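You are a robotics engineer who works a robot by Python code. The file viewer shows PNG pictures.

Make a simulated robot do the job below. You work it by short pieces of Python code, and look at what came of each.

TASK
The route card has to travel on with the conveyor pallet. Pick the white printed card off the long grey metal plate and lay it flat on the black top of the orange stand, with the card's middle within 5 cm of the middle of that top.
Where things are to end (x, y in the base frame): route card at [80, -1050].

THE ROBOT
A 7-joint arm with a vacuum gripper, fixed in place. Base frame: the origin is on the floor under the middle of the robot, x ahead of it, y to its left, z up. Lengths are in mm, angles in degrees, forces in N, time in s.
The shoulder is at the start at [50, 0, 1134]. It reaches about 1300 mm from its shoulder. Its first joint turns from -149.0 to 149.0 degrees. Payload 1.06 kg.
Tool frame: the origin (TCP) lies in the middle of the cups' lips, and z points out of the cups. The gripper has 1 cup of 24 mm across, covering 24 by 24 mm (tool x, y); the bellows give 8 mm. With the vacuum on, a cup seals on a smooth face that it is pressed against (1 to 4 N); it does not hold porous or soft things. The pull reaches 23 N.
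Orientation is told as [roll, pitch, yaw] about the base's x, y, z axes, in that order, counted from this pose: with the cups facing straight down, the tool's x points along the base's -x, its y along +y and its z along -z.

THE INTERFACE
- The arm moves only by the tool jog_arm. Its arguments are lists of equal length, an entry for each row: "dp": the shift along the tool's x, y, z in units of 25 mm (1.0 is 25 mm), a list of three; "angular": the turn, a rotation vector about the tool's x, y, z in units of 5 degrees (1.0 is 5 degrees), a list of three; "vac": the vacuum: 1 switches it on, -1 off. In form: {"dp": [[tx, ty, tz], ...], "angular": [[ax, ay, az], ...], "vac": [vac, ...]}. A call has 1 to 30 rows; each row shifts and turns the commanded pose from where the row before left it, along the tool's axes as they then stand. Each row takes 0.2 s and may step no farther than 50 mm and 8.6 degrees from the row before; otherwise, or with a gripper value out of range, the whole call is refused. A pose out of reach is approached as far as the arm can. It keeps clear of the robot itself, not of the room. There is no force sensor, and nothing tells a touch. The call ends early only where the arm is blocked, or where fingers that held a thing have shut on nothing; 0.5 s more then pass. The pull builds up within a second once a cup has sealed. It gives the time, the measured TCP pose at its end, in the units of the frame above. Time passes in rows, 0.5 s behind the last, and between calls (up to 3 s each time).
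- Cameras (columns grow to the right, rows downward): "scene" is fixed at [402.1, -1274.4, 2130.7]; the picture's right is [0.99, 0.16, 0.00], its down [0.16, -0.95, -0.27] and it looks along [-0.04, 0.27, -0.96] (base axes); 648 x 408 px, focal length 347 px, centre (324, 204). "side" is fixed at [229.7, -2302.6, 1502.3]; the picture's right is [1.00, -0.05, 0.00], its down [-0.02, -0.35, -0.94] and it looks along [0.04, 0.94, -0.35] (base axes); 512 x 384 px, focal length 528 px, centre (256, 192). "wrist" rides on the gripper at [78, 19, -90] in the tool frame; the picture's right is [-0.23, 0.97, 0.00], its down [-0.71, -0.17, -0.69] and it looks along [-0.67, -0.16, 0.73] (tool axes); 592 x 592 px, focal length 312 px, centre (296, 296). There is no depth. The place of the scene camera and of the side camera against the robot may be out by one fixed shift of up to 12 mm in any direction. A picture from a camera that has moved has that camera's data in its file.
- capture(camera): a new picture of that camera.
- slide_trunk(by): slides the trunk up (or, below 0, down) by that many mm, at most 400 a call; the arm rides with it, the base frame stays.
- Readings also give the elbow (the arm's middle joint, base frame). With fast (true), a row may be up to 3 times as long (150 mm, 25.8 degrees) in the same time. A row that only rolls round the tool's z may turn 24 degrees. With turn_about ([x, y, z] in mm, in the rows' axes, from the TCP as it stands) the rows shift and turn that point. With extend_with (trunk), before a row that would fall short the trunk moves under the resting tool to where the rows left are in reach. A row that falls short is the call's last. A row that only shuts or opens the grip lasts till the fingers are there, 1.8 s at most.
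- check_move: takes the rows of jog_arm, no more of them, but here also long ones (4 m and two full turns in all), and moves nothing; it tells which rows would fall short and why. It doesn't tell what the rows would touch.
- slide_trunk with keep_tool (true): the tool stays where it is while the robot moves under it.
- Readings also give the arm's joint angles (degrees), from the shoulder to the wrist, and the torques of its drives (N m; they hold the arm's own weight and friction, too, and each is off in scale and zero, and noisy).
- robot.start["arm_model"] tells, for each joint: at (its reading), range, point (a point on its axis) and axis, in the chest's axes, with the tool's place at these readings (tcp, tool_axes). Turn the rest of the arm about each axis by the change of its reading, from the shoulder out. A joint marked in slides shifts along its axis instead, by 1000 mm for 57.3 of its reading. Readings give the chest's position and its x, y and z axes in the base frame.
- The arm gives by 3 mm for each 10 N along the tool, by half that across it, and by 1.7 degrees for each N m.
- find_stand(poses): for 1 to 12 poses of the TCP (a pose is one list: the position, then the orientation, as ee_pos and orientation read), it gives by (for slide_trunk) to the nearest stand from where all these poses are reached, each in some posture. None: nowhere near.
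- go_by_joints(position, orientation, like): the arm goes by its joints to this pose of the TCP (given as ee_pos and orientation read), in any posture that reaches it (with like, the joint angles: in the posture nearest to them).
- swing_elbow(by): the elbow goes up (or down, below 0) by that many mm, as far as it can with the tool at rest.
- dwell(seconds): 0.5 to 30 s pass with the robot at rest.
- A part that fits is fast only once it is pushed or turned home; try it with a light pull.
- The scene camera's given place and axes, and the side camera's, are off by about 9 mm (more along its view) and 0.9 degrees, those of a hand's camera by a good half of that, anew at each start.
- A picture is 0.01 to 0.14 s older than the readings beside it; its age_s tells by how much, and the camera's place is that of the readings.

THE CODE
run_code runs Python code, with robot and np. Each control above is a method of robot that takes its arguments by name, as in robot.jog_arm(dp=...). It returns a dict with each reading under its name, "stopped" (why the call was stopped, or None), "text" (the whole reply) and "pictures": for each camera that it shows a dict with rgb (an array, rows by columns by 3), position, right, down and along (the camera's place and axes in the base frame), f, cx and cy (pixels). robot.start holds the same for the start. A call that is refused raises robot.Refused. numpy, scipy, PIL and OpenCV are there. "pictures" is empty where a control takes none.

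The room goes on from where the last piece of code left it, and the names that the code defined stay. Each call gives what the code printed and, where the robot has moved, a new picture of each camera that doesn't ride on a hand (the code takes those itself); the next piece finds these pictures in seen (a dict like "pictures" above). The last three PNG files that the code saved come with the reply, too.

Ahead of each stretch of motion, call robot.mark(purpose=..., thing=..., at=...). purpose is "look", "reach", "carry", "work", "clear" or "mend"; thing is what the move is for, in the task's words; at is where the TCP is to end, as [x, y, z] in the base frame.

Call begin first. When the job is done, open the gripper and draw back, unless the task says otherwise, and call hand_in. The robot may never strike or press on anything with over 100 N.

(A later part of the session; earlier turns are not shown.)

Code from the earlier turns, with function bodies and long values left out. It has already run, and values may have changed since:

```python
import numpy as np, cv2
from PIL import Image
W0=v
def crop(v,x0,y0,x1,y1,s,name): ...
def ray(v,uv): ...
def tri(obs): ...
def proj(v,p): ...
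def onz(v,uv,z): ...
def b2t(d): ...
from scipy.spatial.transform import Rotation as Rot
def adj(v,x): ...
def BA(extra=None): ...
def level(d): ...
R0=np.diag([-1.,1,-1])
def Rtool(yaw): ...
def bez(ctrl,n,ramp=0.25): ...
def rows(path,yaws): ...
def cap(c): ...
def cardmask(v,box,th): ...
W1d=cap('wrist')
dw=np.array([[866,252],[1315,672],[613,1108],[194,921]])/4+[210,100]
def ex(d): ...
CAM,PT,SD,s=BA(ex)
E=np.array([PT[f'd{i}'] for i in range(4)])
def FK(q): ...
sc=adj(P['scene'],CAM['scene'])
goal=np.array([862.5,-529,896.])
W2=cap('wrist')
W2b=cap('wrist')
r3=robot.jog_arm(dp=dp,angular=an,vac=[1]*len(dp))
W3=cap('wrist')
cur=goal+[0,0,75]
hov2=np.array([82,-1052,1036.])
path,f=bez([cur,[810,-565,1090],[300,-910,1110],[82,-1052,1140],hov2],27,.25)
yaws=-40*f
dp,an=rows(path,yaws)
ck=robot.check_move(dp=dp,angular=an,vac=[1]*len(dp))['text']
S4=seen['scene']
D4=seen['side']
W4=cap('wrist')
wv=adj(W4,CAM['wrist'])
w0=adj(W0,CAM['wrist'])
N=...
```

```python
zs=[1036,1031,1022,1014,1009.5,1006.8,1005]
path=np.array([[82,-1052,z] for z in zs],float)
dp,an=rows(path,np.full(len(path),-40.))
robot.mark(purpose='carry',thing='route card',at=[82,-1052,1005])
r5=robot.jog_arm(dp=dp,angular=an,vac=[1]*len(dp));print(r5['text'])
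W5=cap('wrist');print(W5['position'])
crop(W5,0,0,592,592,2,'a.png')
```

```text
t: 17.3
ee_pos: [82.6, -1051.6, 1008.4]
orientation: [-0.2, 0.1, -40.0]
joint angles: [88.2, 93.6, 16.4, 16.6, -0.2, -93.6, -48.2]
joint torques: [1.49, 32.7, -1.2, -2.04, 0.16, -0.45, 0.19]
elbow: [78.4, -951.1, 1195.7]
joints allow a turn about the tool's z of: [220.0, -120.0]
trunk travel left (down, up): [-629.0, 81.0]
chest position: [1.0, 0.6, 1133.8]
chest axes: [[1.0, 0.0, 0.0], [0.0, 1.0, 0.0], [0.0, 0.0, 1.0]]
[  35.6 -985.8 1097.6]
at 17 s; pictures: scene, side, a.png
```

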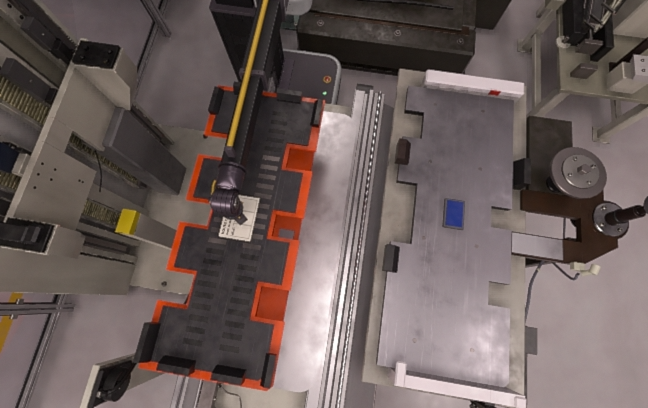

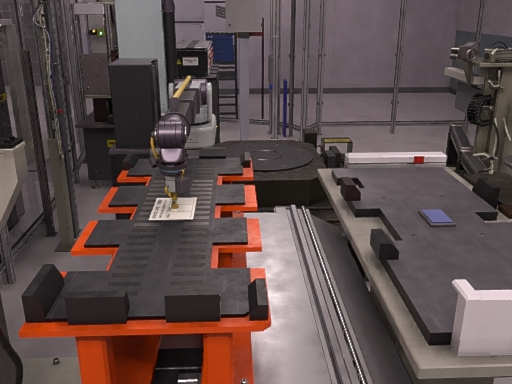

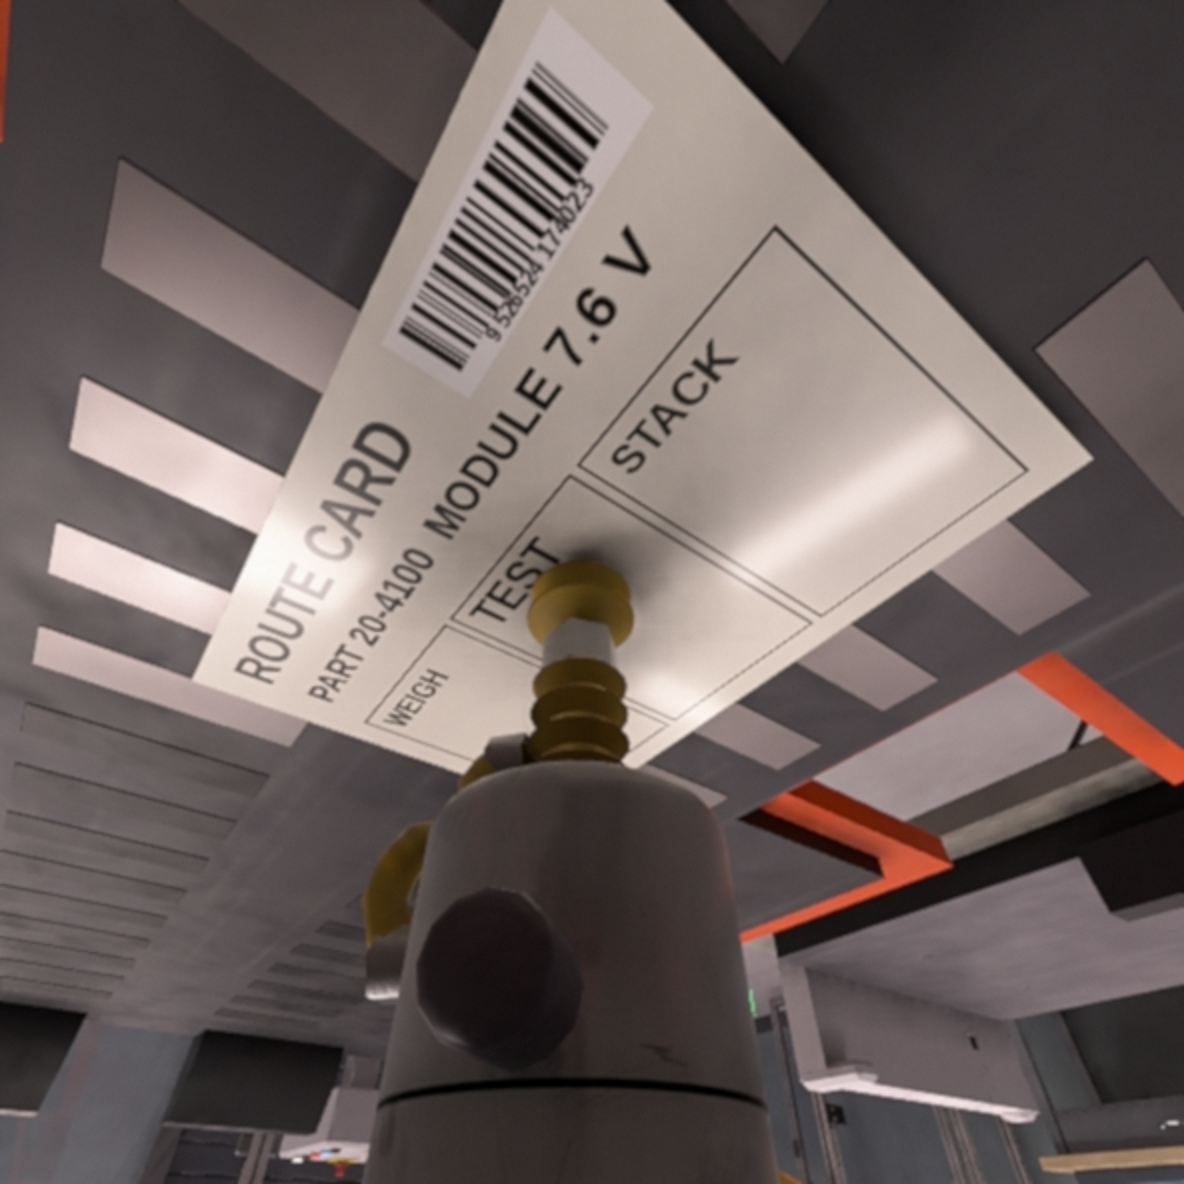

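```python
cur=np.array([82,-1052,1005.]);end=np.array([82,-990,1160.])
path,f=bez([cur,cur+[0,0,100],end],8,.45)
path=np.vstack([[cur]*3,path])
dp,an=rows(path,np.full(len(path),-40.))
robot.mark(purpose='clear',thing='route card',at=end.tolist())
r6=robot.jog_arm(dp=dp,angular=an,vac=[-1]*len(dp));print(r6['text'])
W6=cap('wrist')
crop(W6,0,0,592,592,2,'a.png')
```

```text
t: 20.3
ee_pos: [81.9, -990.6, 1159.7]
orientation: [-0.2, 0.1, -40.0]
joint angles: [88.1, 102.5, 15.2, 15.4, -0.2, -102.4, -48.2]
joint torques: [1.44, 37.43, 7.55, 2.84, 0.33, -0.03, 0.18]
elbow: [81.8, -894.8, 1331.7]
joints allow a turn about the tool's z of: [220.0, -120.0]
trunk travel left (down, up): [-629.0, 81.0]
chest position: [1.0, 0.5, 1133.7]
chest axes: [[1.0, 0.0, 0.0], [0.0, 1.0, 0.0001], [0.0, -0.0001, 1.0]]
at 20 s; pictures: scene, side, a.png
```

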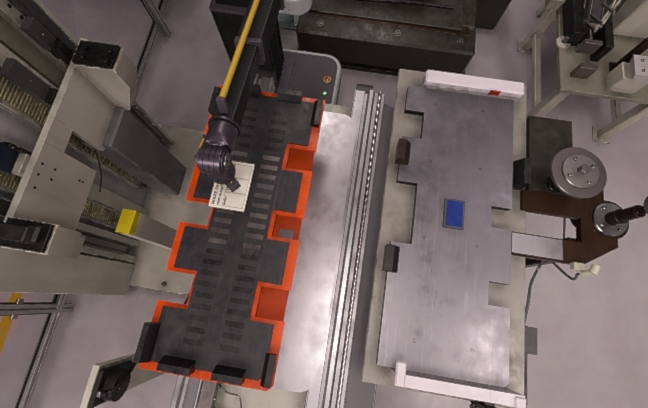

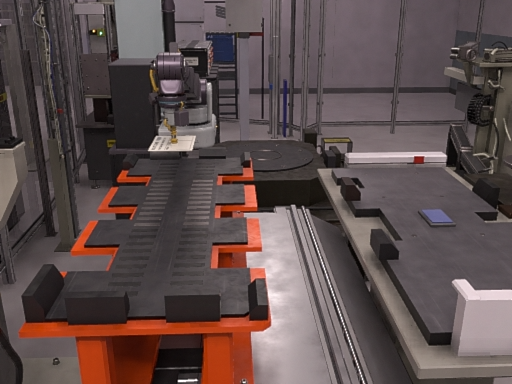

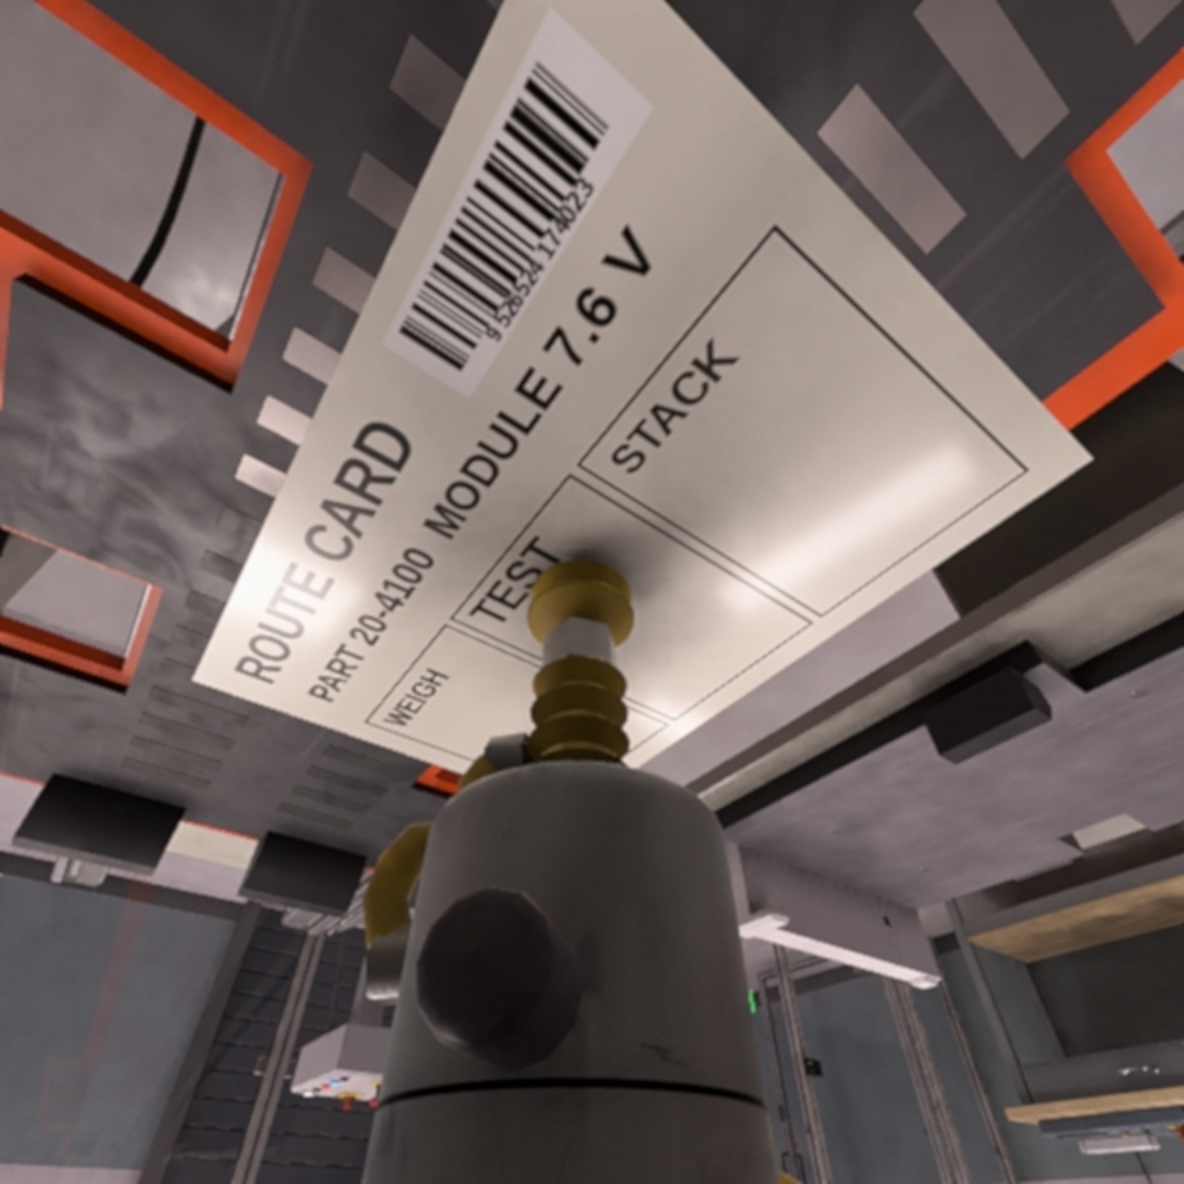

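```python
W7=cap('wrist');S7=cap('scene');D7=cap('side')
crop(W7,0,0,592,592,2,'a.png')
a=Image.fromarray(W7['rgb']).crop((245,250,335,340)).resize((720,720),Image.BICUBIC)
b=Image.fromarray(W1d['rgb']).crop((245,250,335,340)).resize((720,720),Image.BICUBIC)
Image.fromarray(np.hstack([np.array(a),np.array(b)])).save('b.png')
crop(D7,135,100,215,165,12,'c.png')
```

```text
at 20 s; pictures: a.png, b.png, c.png
```

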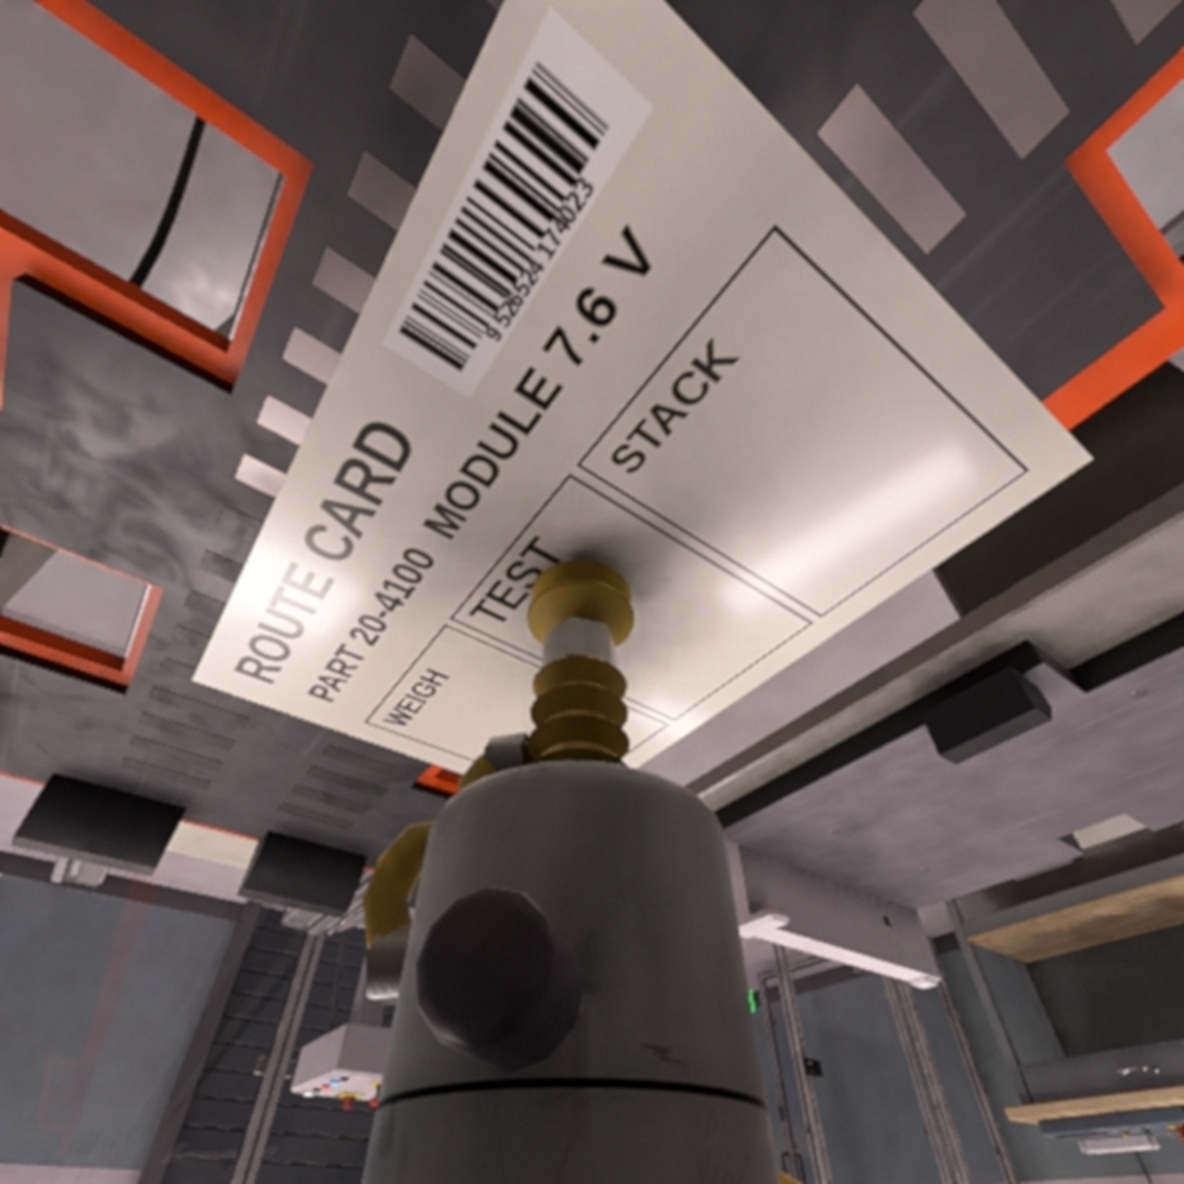

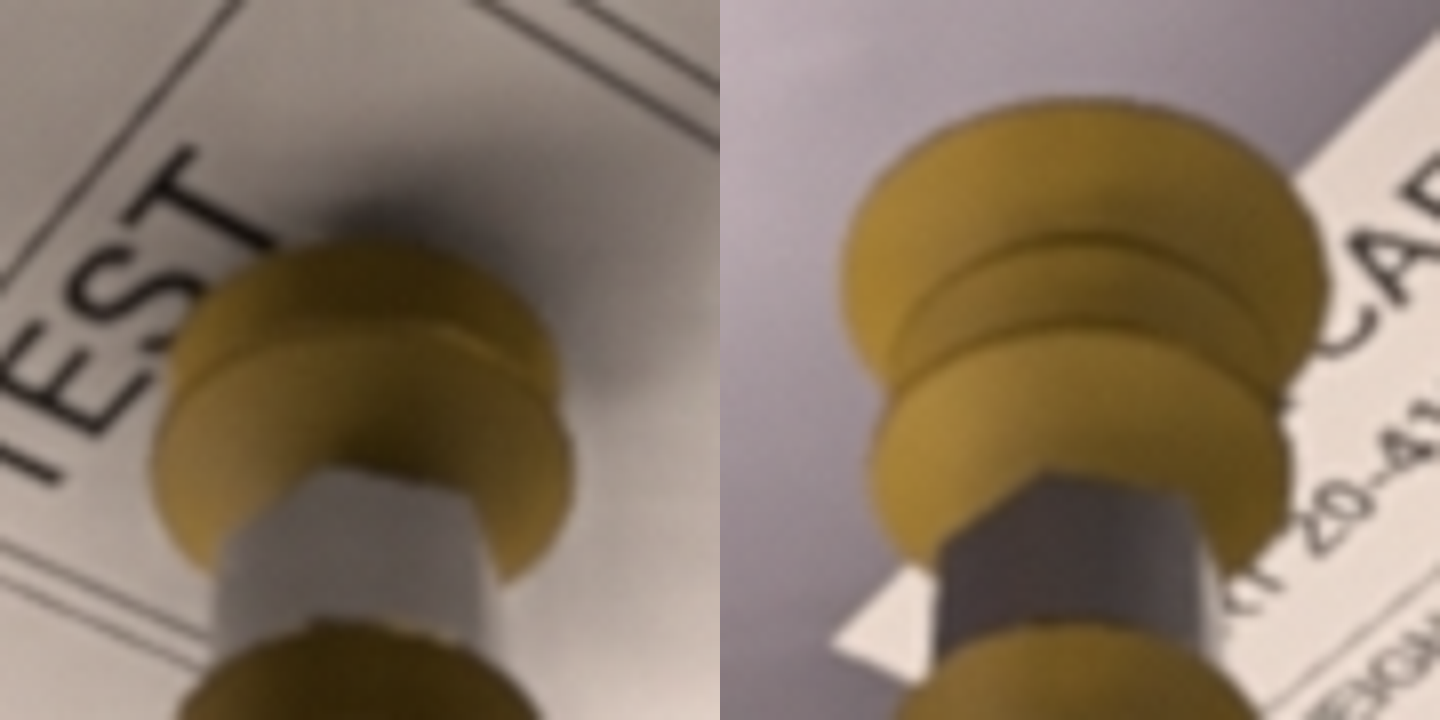

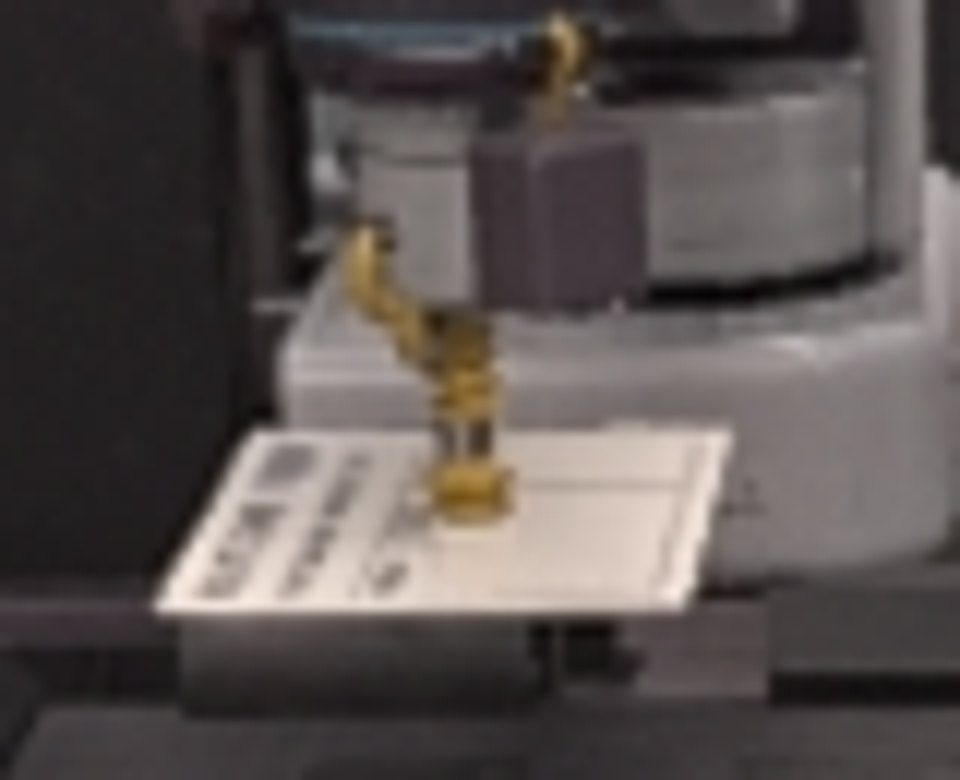

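```python
f4=np.array([(216,130),(192,217),(168,315),(152,376),(134,448),(122,493),(108,547),(99,583)])/2
f5=np.array([(121,158),(101,267),(82,377),(69,448),(57,522),(48,572),(39,626),(33,663)])/2
f6=np.array([(327,248),(313,284),(295,328),(283,358),(268,396),(257,422),(244,454),(235,477)])/2
A=lambda v:adj(v,CAM['wrist'])
for a,b,c in zip(f4,f5,f6):
    print(tri([(A(W4),a),(A(W7),c)])[0],tri([(A(W5),b),(A(W7),c)])[0],tri([(A(W4),a),(A(W5),b)])[0])
# size of the same pattern per unit camera height
def spread(v,f):
    Q=np.array([onz(v,u,v['position'][2]-1) for u in f]);return np.sqrt(((Q-Q.mean(0))**2).sum(1).mean())
s4,s5,s6=[spread(A(v),f) for v,f in ((W4,f4),(W5,f5),(W7,f6))]
z4,z5,z6=[A(v)['position'][2] for v in (W4,W5,W7)]
h5=(z6-z5)*s6/(s5-s6);print('cam z',z4,z5,z6,'cam height over top at touch',h5,' from 4/6:',(z6-z4)*s6/(s4-s6)*s4/s5)
# card plane by PnP of inner frame lines, scaled from the picture of the card at rest
inner1=np.array([(1005,472),(1241,683),(992,841),(752,680),(738,688),(549,844),(979,849)])/4+[210,100]
w1=A(W1d);Q=np.array([onz(w1,u,900.4) for u in np.vstack([dw[[1,3]],inner1])])-E.mean(0);Q[:,2]=0
im5=np.array([(1094,459),(191,680),(776,227),(1028,470),(821,616),(579,465),(570,476),(451,619),(813,622)])/2
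K=np.array([[312.1,0,296],[0,312.1,296],[0,0,1]])
for scl in (1,181.46/185.6):
    ok,rv,tv=cv2.solvePnP(Q*scl,im5,K,None,flags=cv2.SOLVEPNP_IPPE);rv,tv=cv2.solvePnPRefineLM(Q*scl,im5,K,None,rv,tv)
    v=A(W5);B=np.array([v['right'],v['down'],v['along']]).T
    print(scl,'card centre from cam',B@tv.ravel(),'normal',B@cv2.Rodrigues(rv)[0][:,2]*57.3)
for v in (W3,W4,W5,W6,W7):
    g=lambda v:cv2.Laplacian(cv2.GaussianBlur(v['rgb'][20:200,200:330,1].astype(np.float32),(0,0),1),cv2.CV_32F)
    print(cv2.phaseCorrelate(g(W3),g(v)))
```

```text
[   -3.92 -1022.97  1017.92] [   -5.17 -1025.99  1010.36] [   -8.29 -1028.76  1003.57]
[   -3.59 -1036.51  1019.57] [   -4.97 -1040.86  1011.07] [   -7.06 -1042.92  1007.39]
[   -4.38 -1057.52  1016.4 ] [   -5.43 -1061.58  1009.75] [   -7.35 -1064.18  1006.38]
[   -4.63 -1072.46  1015.56] [   -5.08 -1075.64  1011.17] [   -6.21 -1077.03  1009.68]
[   -4.78 -1092.82  1014.77] [   -5.38 -1096.55  1009.89] [   -7.44 -1101.08  1006.11]
[   -5.27 -1108.66  1013.43] [   -5.35 -1111.25  1010.51] [   -6.54 -1113.65  1008.76]
[   -5.23 -1127.82  1013.92] [   -5.45 -1131.2   1010.26] [   -7.21 -1136.6   1006.93]
[   -5.19 -1142.69  1013.96] [   -5.27 -1145.94  1010.69] [   -6.9  -1151.47  1007.61]
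cam z 1132.4972920736384 1103.882812697137 1256.7837051634867 cam height over top at touch 92.45624867718652  from 4/6: 91.51984920637037
1 card centre from cam [ 46.6  -71.38 -90.29] normal [-0.09  0.33 57.3 ]
0.9776939655172414 card centre from cam [ 45.56 -69.78 -88.28] normal [-0.09  0.33 57.3 ]
((0.49999999996811084, -4.902744876744691e-12), 0.9999712087244654)
((0.4352232542705252, -0.19841013697622145), 1.0027782757292067)
((0.45675278655991747, 0.18893948738801214), 0.9980030285870587)
((0.5188636207787738, 0.02028544745010663), 1.0004779699506092)
((0.5145771112496078, 0.03550235271927704), 1.0048919751516585)
at 20 s; pictures: none, as the robot has not moved
```

```python
cur=np.array([82,-990,1160.]);dn=np.array([82,-1052,1007.])
path,f=bez([cur,dn+[0,0,100],dn+[0,0,5]],8,.45)
path=np.vstack([path,dn+[0,0,2],dn])
dp,an=rows(path,np.full(len(path),-40.))
dp+= [[0,0,0]];an+=[[0,0,0]]
robot.mark(purpose='mend',thing='route card',at=dn.tolist())
r8=robot.jog_arm(dp=dp,angular=an,vac=[1]*(len(dp)-1)+[-1]);print(r8['text'])
r8=robot.dwell(seconds=1.5);print(r8['text'])
W8=cap('wrist');print(W8['position'])
print(cv2.phaseCorrelate(g(W3),g(W8)))
crop(W8,0,0,592,592,2,'a.png')
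```

```text
t: 22.8
ee_pos: [82.8, -1051.9, 1007.7]
orientation: [-0.2, 0.1, -40.0]
joint angles: [88.2, 93.6, 16.4, 16.5, -0.2, -93.5, -48.2]
joint torques: [1.1, 38.52, 1.36, -0.84, 0.23, 0.09, 0.22]
elbow: [82.0, -951.5, 1192.2]
joints allow a turn about the tool's z of: [220.0, -120.0]
trunk travel left (down, up): [-629.0, 81.0]
chest position: [1.0, 0.5, 1133.7]
chest axes: [[1.0, -0.0001, 0.0], [0.0001, 1.0, 0.0001], [0.0, -0.0001, 1.0]]
t: 24.3
ee_pos: [82.8, -1051.8, 1007.7]
orientation: [-0.2, 0.1, -40.0]
joint angles: [88.2, 93.6, 16.4, 16.5, -0.2, -93.5, -48.2]
joint torques: [1.26, 38.8, 1.67, -0.38, 0.26, 0.07, 0.16]
elbow: [82.0, -951.5, 1192.2]
trunk travel left (down, up): [-629.0, 81.0]
chest position: [1.0, 0.6, 1133.7]
chest axes: [[1.0, 0.0, 0.0], [0.0, 1.0, 0.0001], [0.0, -0.0001, 1.0]]
[  35.8 -986.3 1097.5]
((0.6206659317436021, 0.9883432023399337), 1.038474125489286)
at 24 s; pictures: scene, side, a.png
```

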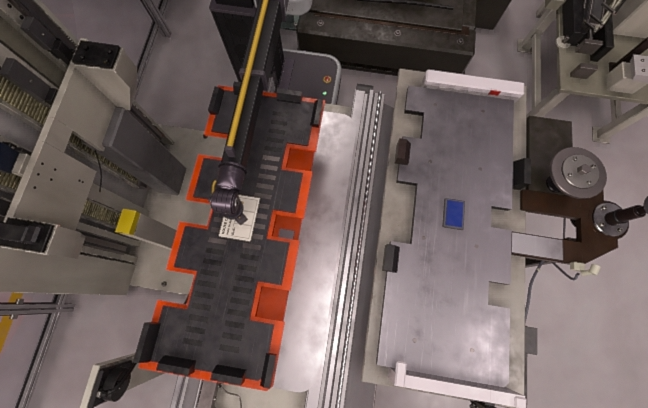

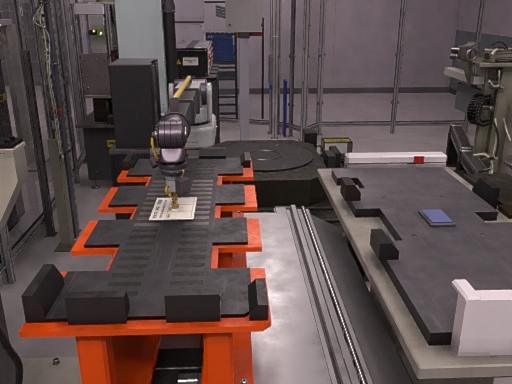

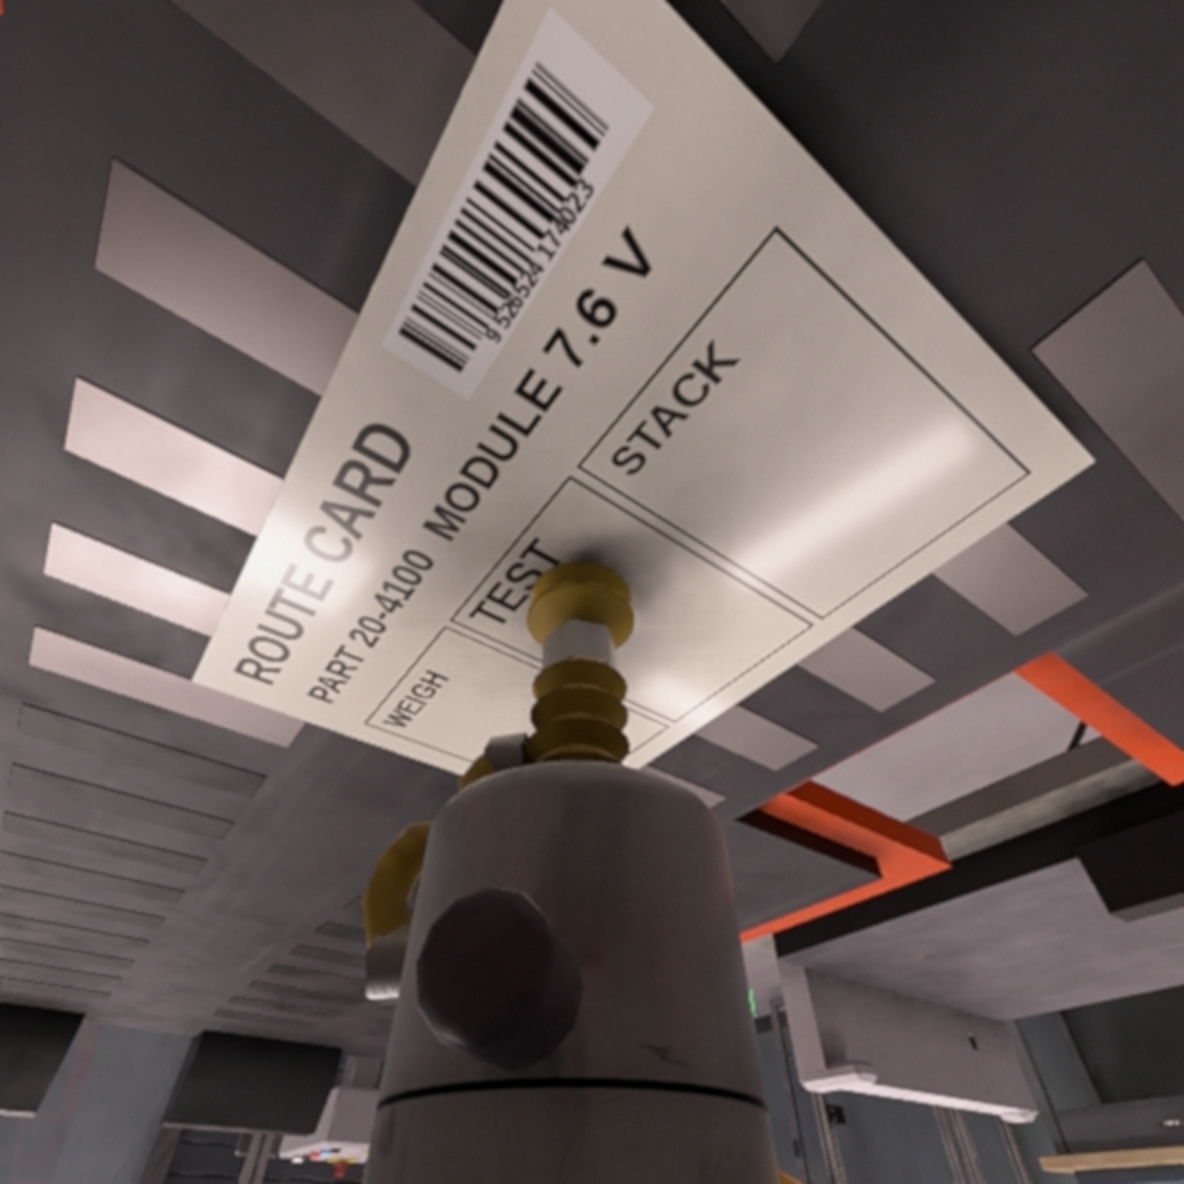

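```python
Rt=Rtool(-40)
ax=Rt.T@np.array([0,1.,0]);piv=(Rt.T@np.array([12.,0,0])).tolist()
st=[2,4,4,4,4,4,3,2]
an=[(ax*s/5).tolist() for s in st];dp=[[0,0,0]]*len(st)
ck=robot.check_move(dp=dp,angular=an,vac=[-1]*len(st),turn_about=piv)['text'];print(ck)
if 'every row is in reach' in ck:
    robot.mark(purpose='mend',thing='route card',at=[83,-1052,1012])
    r9=robot.jog_arm(dp=dp,angular=an,vac=[-1]*len(st),turn_about=piv);print(r9['text'])
    W9=cap('wrist');D9=cap('side')
    crop(W9,0,0,592,592,2,'a.png');crop(D9,135,165,215,225,12,'b.png')
```

```text
every row is in reach
t: 26.4
ee_pos: [83.6, -1050.8, 1012.6]
orientation: [-18.2, 20.3, -43.1]
joint angles: [83.4, 92.7, 16.5, 16.7, -26.9, -95.3, -45.4]
joint torques: [1.13, 37.74, 0.81, -0.77, 0.04, 0.16, 0.22]
elbow: [162.5, -950.9, 1180.6]
joints allow a turn about the tool's z of: [210.0, -120.0]
trunk travel left (down, up): [-629.0, 81.0]
chest position: [0.9, 0.6, 1133.7]
chest axes: [[1.0, 0.0, 0.0001], [0.0, 1.0, 0.0001], [-0.0001, -0.0001, 1.0]]
at 26 s; pictures: scene, side, a.png, b.png
```

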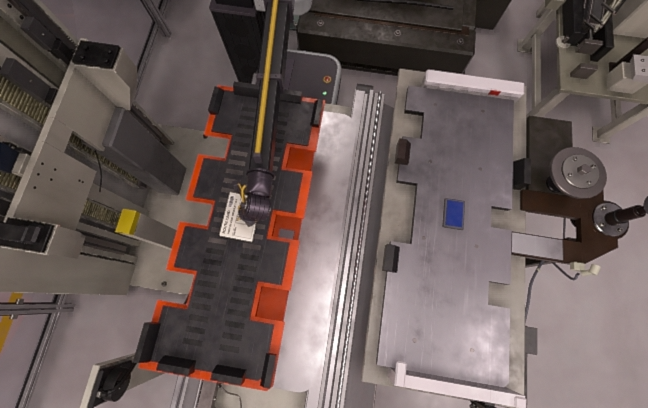

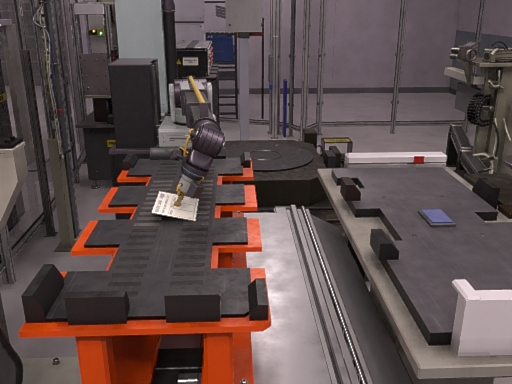

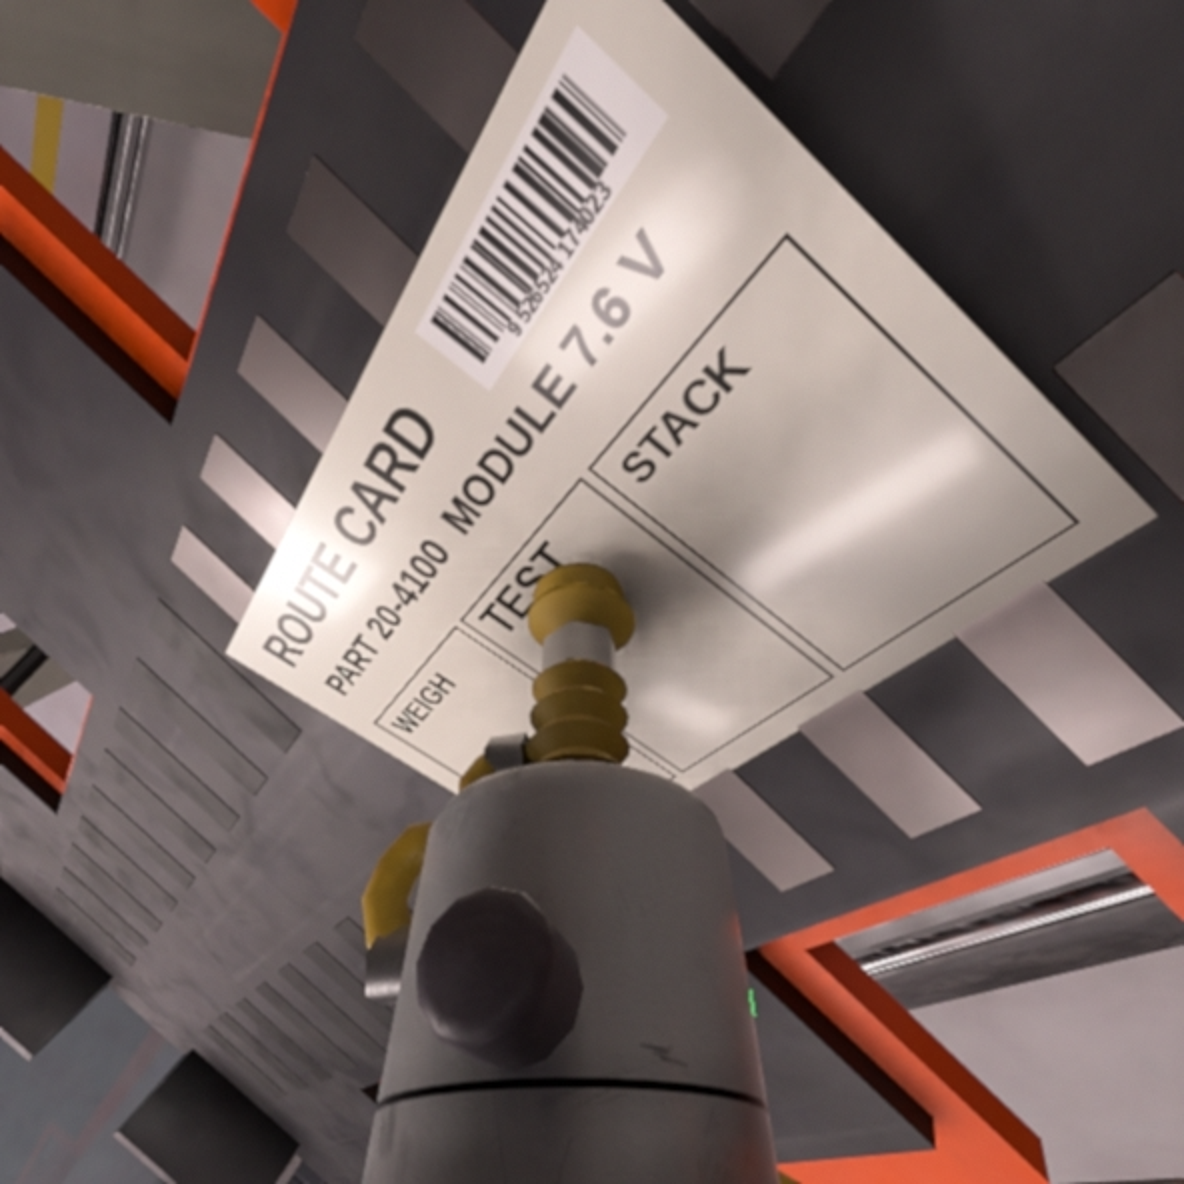

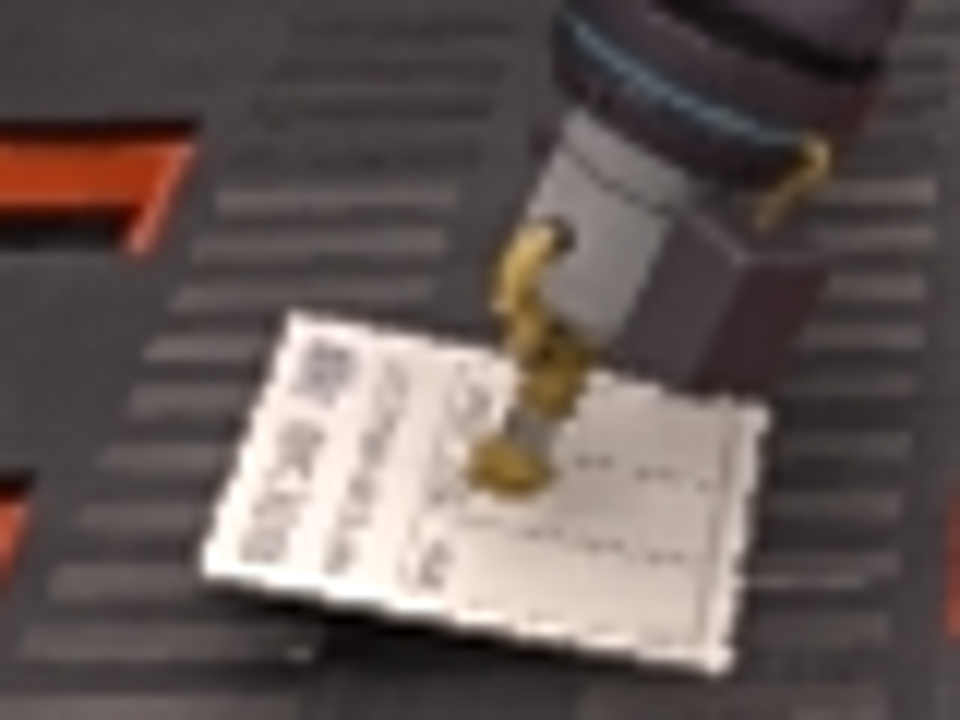

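```python
W9b=cap('wrist')
vs=dict(W1=W1d,W2=W2,W2b=W2b,W3=W3,W4=W4,W5=W5,W7=W7,W8=W8,W9=W9,W9b=W9b)
tiles=[]
for k,v in vs.items():
    t=np.array(Image.fromarray(v['rgb']).crop((255,255,325,395)).resize((280,560),Image.BICUBIC)).astype(float)
    t=(255*(t/255)**.7).astype(np.uint8)
    cv2.putText(t,k,(5,20),0,.7,(255,0,0),2)
    for y in (74*4,): t[y,::4]=(0,255,255)
    tiles.append(t)
    a=v['rgb'][:,286:294].astype(float).mean(1)
    c=(a[:,0]-a[:,2])/(a[:,0]+a[:,2])
    def edge(y0,y1):
        d=np.abs(np.diff(c[y0:y1]))**2;return round((d*np.arange(y0+1,y1)).sum()/d.sum(),2)
    print(k,edge(304,316),edge(323,335),edge(274,288))
Image.fromarray(np.vstack([np.hstack(tiles[:5]),np.hstack(tiles[5:])])).save('a.png')
Qc=Q*181.46/185.6
def cardpose(v,im):
    ok,rv,tv=cv2.solvePnP(Qc,im,K,None,flags=cv2.SOLVEPNP_IPPE);rv,tv=cv2.solvePnPRefineLM(Qc,im,K,None,rv,tv)
    v=A(v);B=np.array([v['right'],v['down'],v['along']]).T
    return v['position']+B@tv.ravel(),B@cv2.Rodrigues(rv)[0]
im9=np.array([(1159,514),(225,655),(787,235),(1078,522),(844,669),(590,468),(581,479),(461,619),(833,677)])/2
for v,im,r in ((W5,im5,r5),(W9,im9,r9)):
    c,Rc=cardpose(v,im);Rg=Rot.from_euler('xyz',r['orientation'],degrees=True).as_matrix()@R0
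    ct=Rg.T@(c-r['ee_pos']);n=Rg.T@Rc[:,2]
    print(c,Rc[:,2],'in tool',ct,n,'axis crossing',ct@n/n[2])
crop(W0,370,150,540,400,5,'b.png')
crop(D7,110,135,260,190,8,'c.png')
```

```text
W1 309.82 327.46 279.71
W2 308.93 328.4 279.85
W2b 308.98 328.39 279.84
W3 309.21 328.83 280.55
W4 308.55 329.3 280.38
W5 308.69 329.49 280.5
W7 308.17 328.53 280.36
W8 309.36 330.08 281.23
W9 310.42 330.49 282.24
W9b 310.41 330.49 282.22
[   79.3  -1048.91  1015.61] [-0.    0.01  1.  ] in tool [ 4.27 -0.09 -7.2 ] [ 0.01 -0.   -1.  ] axis crossing -7.227745560429204
[   86.72 -1049.18  1023.32] [0.21 0.01 0.98] in tool [  2.62  -0.12 -10.97] [ 0.2  -0.15 -0.97] axis crossing -11.529981016025147
at 26 s; pictures: a.png, b.png, c.png
```

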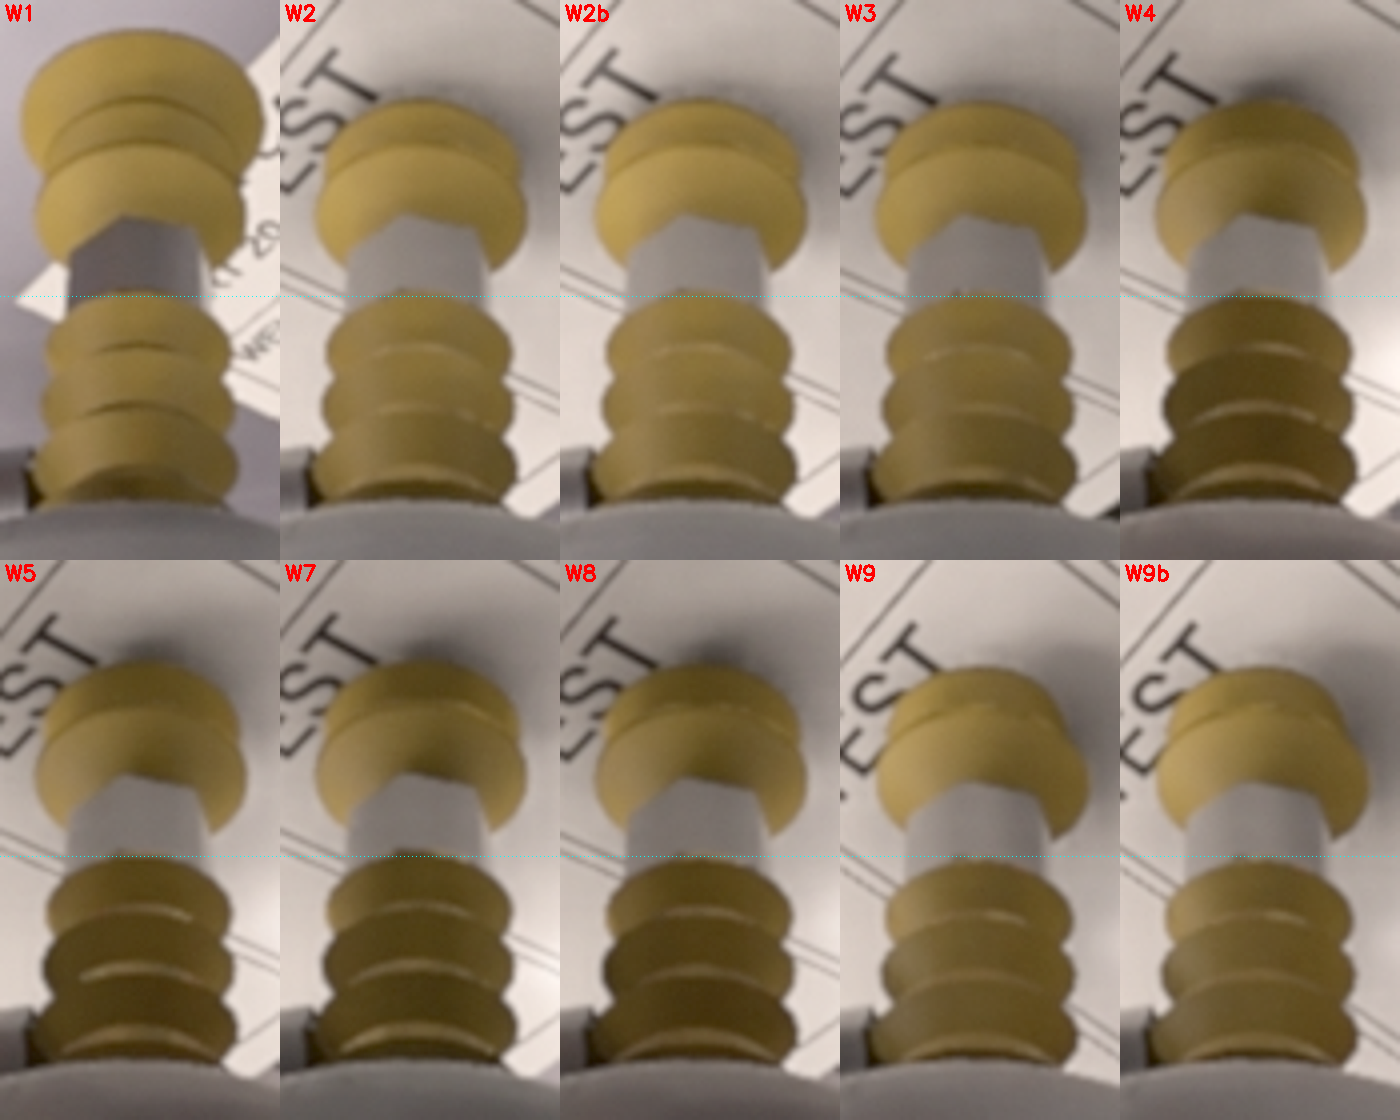

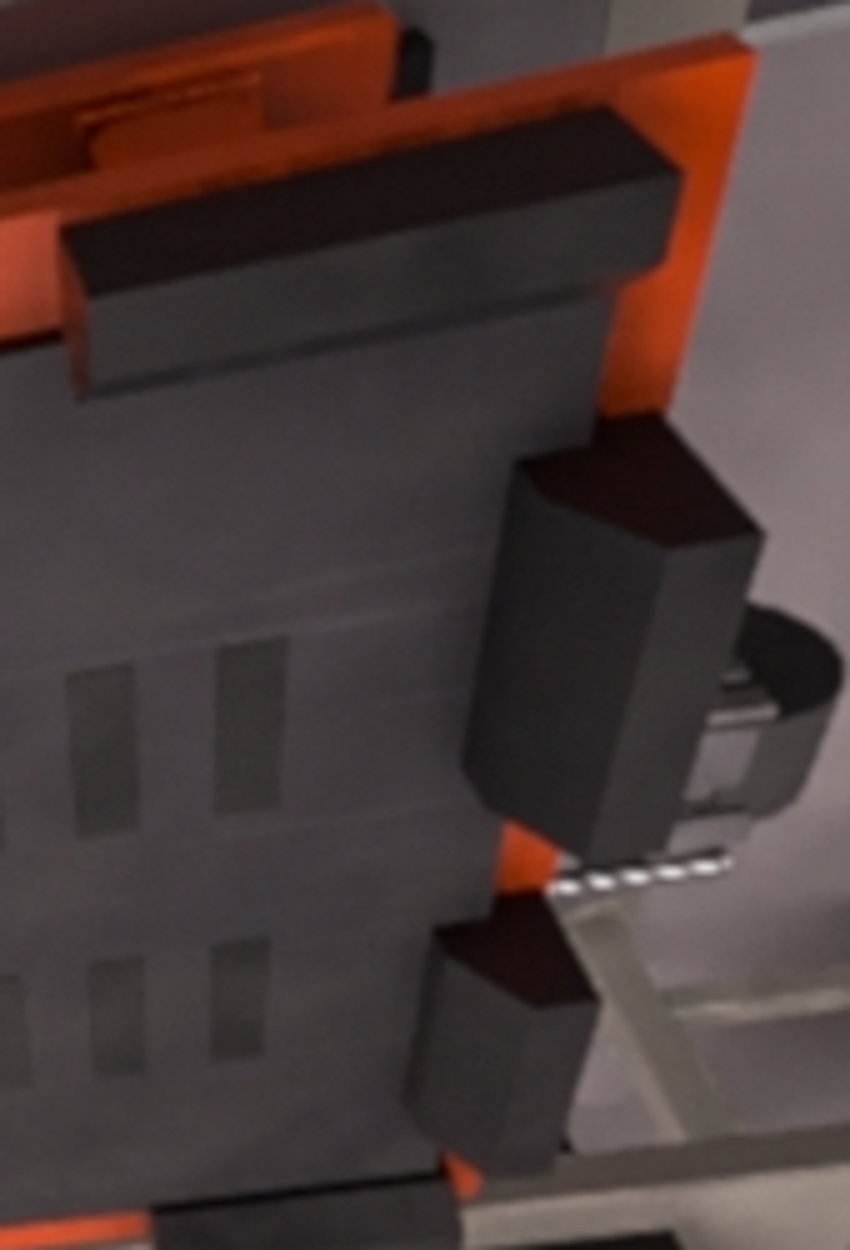

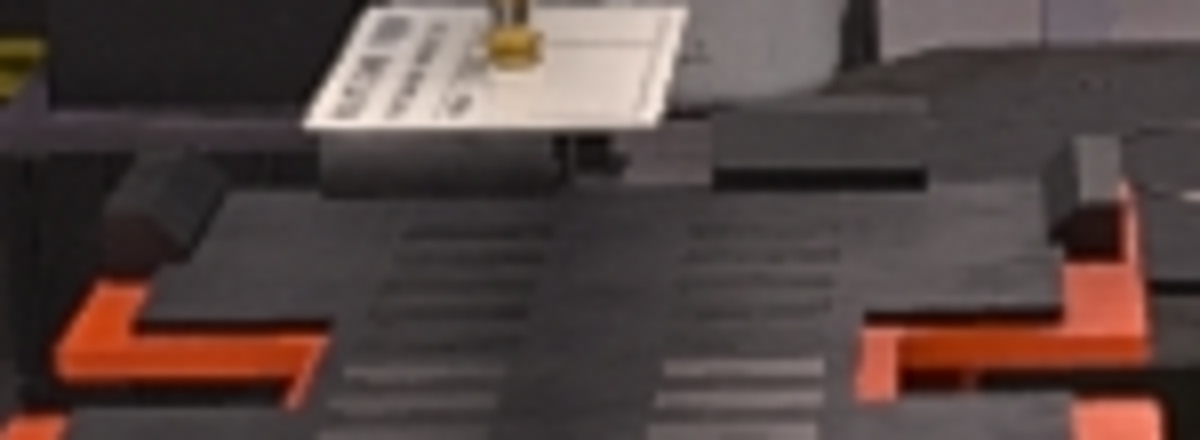

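```python
def U(a): a=np.radians(a);return np.array([-np.cos(a),0,np.sin(a)])
def Nn(a): a=np.radians(a);return np.array([np.sin(a),0,np.cos(a)])
def Rth(th): return Rot.from_euler('y',th,degrees=True).as_matrix()@Rtool(-40)
def rows2(ps,ths):
    dp=[(Rth(ths[i]).T@(ps[i+1]-ps[i])/25).tolist() for i in range(len(ps)-1)]
    an=[(ax*(ths[i+1]-ths[i])/5).tolist() for i in range(len(ps)-1)]
    return dp,an
E0=np.array([138,-1052,1009.])
def pose(al,th,sh): return E0+sh*U(al)-12*U(th)-6*Nn(th)
cmd=np.array([94,-1052,1007.])+12*U(27)
fr=np.array([.06,.2,.37,.54,.7,.84,.95,1])
ps=[cmd]+[pose(14+36*t,27+23*t,63.7+10*t**2) for t in fr];ths=[27]+[27+23*t for t in fr]
print(np.array(ps))
dp,an=rows2(ps,ths)
ck=robot.check_move(dp=dp,angular=an,vac=[-1]*len(dp))['text'];print(ck)
if 'every row is in reach' in ck:
    robot.mark(purpose='mend',thing='route card',at=ps[-1].tolist())
    r10=robot.jog_arm(dp=dp,angular=an,vac=[-1]*len(dp));print(r10['text']);cmd=ps[-1];thc=ths[-1]
    W10=cap('wrist');D10=cap('side')
    crop(W10,0,0,592,592,2,'a.png');crop(D10,135,130,255,230,9,'b.png')
```

```text
[[   83.31 -1052.    1012.45]
 [   84.49 -1052.    1015.76]
 [   85.31 -1052.    1020.78]
 [   86.47 -1052.    1027.01]
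 [   87.87 -1052.    1033.45]
 [   89.5  -1052.    1039.78]
 [   91.26 -1052.    1045.54]
 [   92.9  -1052.    1050.23]
 [   93.74 -1052.    1052.41]]
every row is in reach
t: 28.5
ee_pos: [93.8, -1049.6, 1052.3]
orientation: [-37.1, 36.0, -52.3]
joint angles: [79.7, 92.3, 16.8, 17.0, -49.6, -99.4, -45.2]
joint torques: [1.57, 38.71, 1.17, -0.82, -0.27, 0.14, 0.19]
elbow: [224.7, -952.5, 1170.7]
joints allow a turn about the tool's z of: [210.0, -120.0]
trunk travel left (down, up): [-629.0, 81.0]
chest position: [1.0, 0.5, 1133.7]
chest axes: [[1.0, 0.0, 0.0], [0.0, 1.0, 0.0002], [0.0, -0.0002, 1.0]]
at 28 s; pictures: scene, side, a.png, b.png
```

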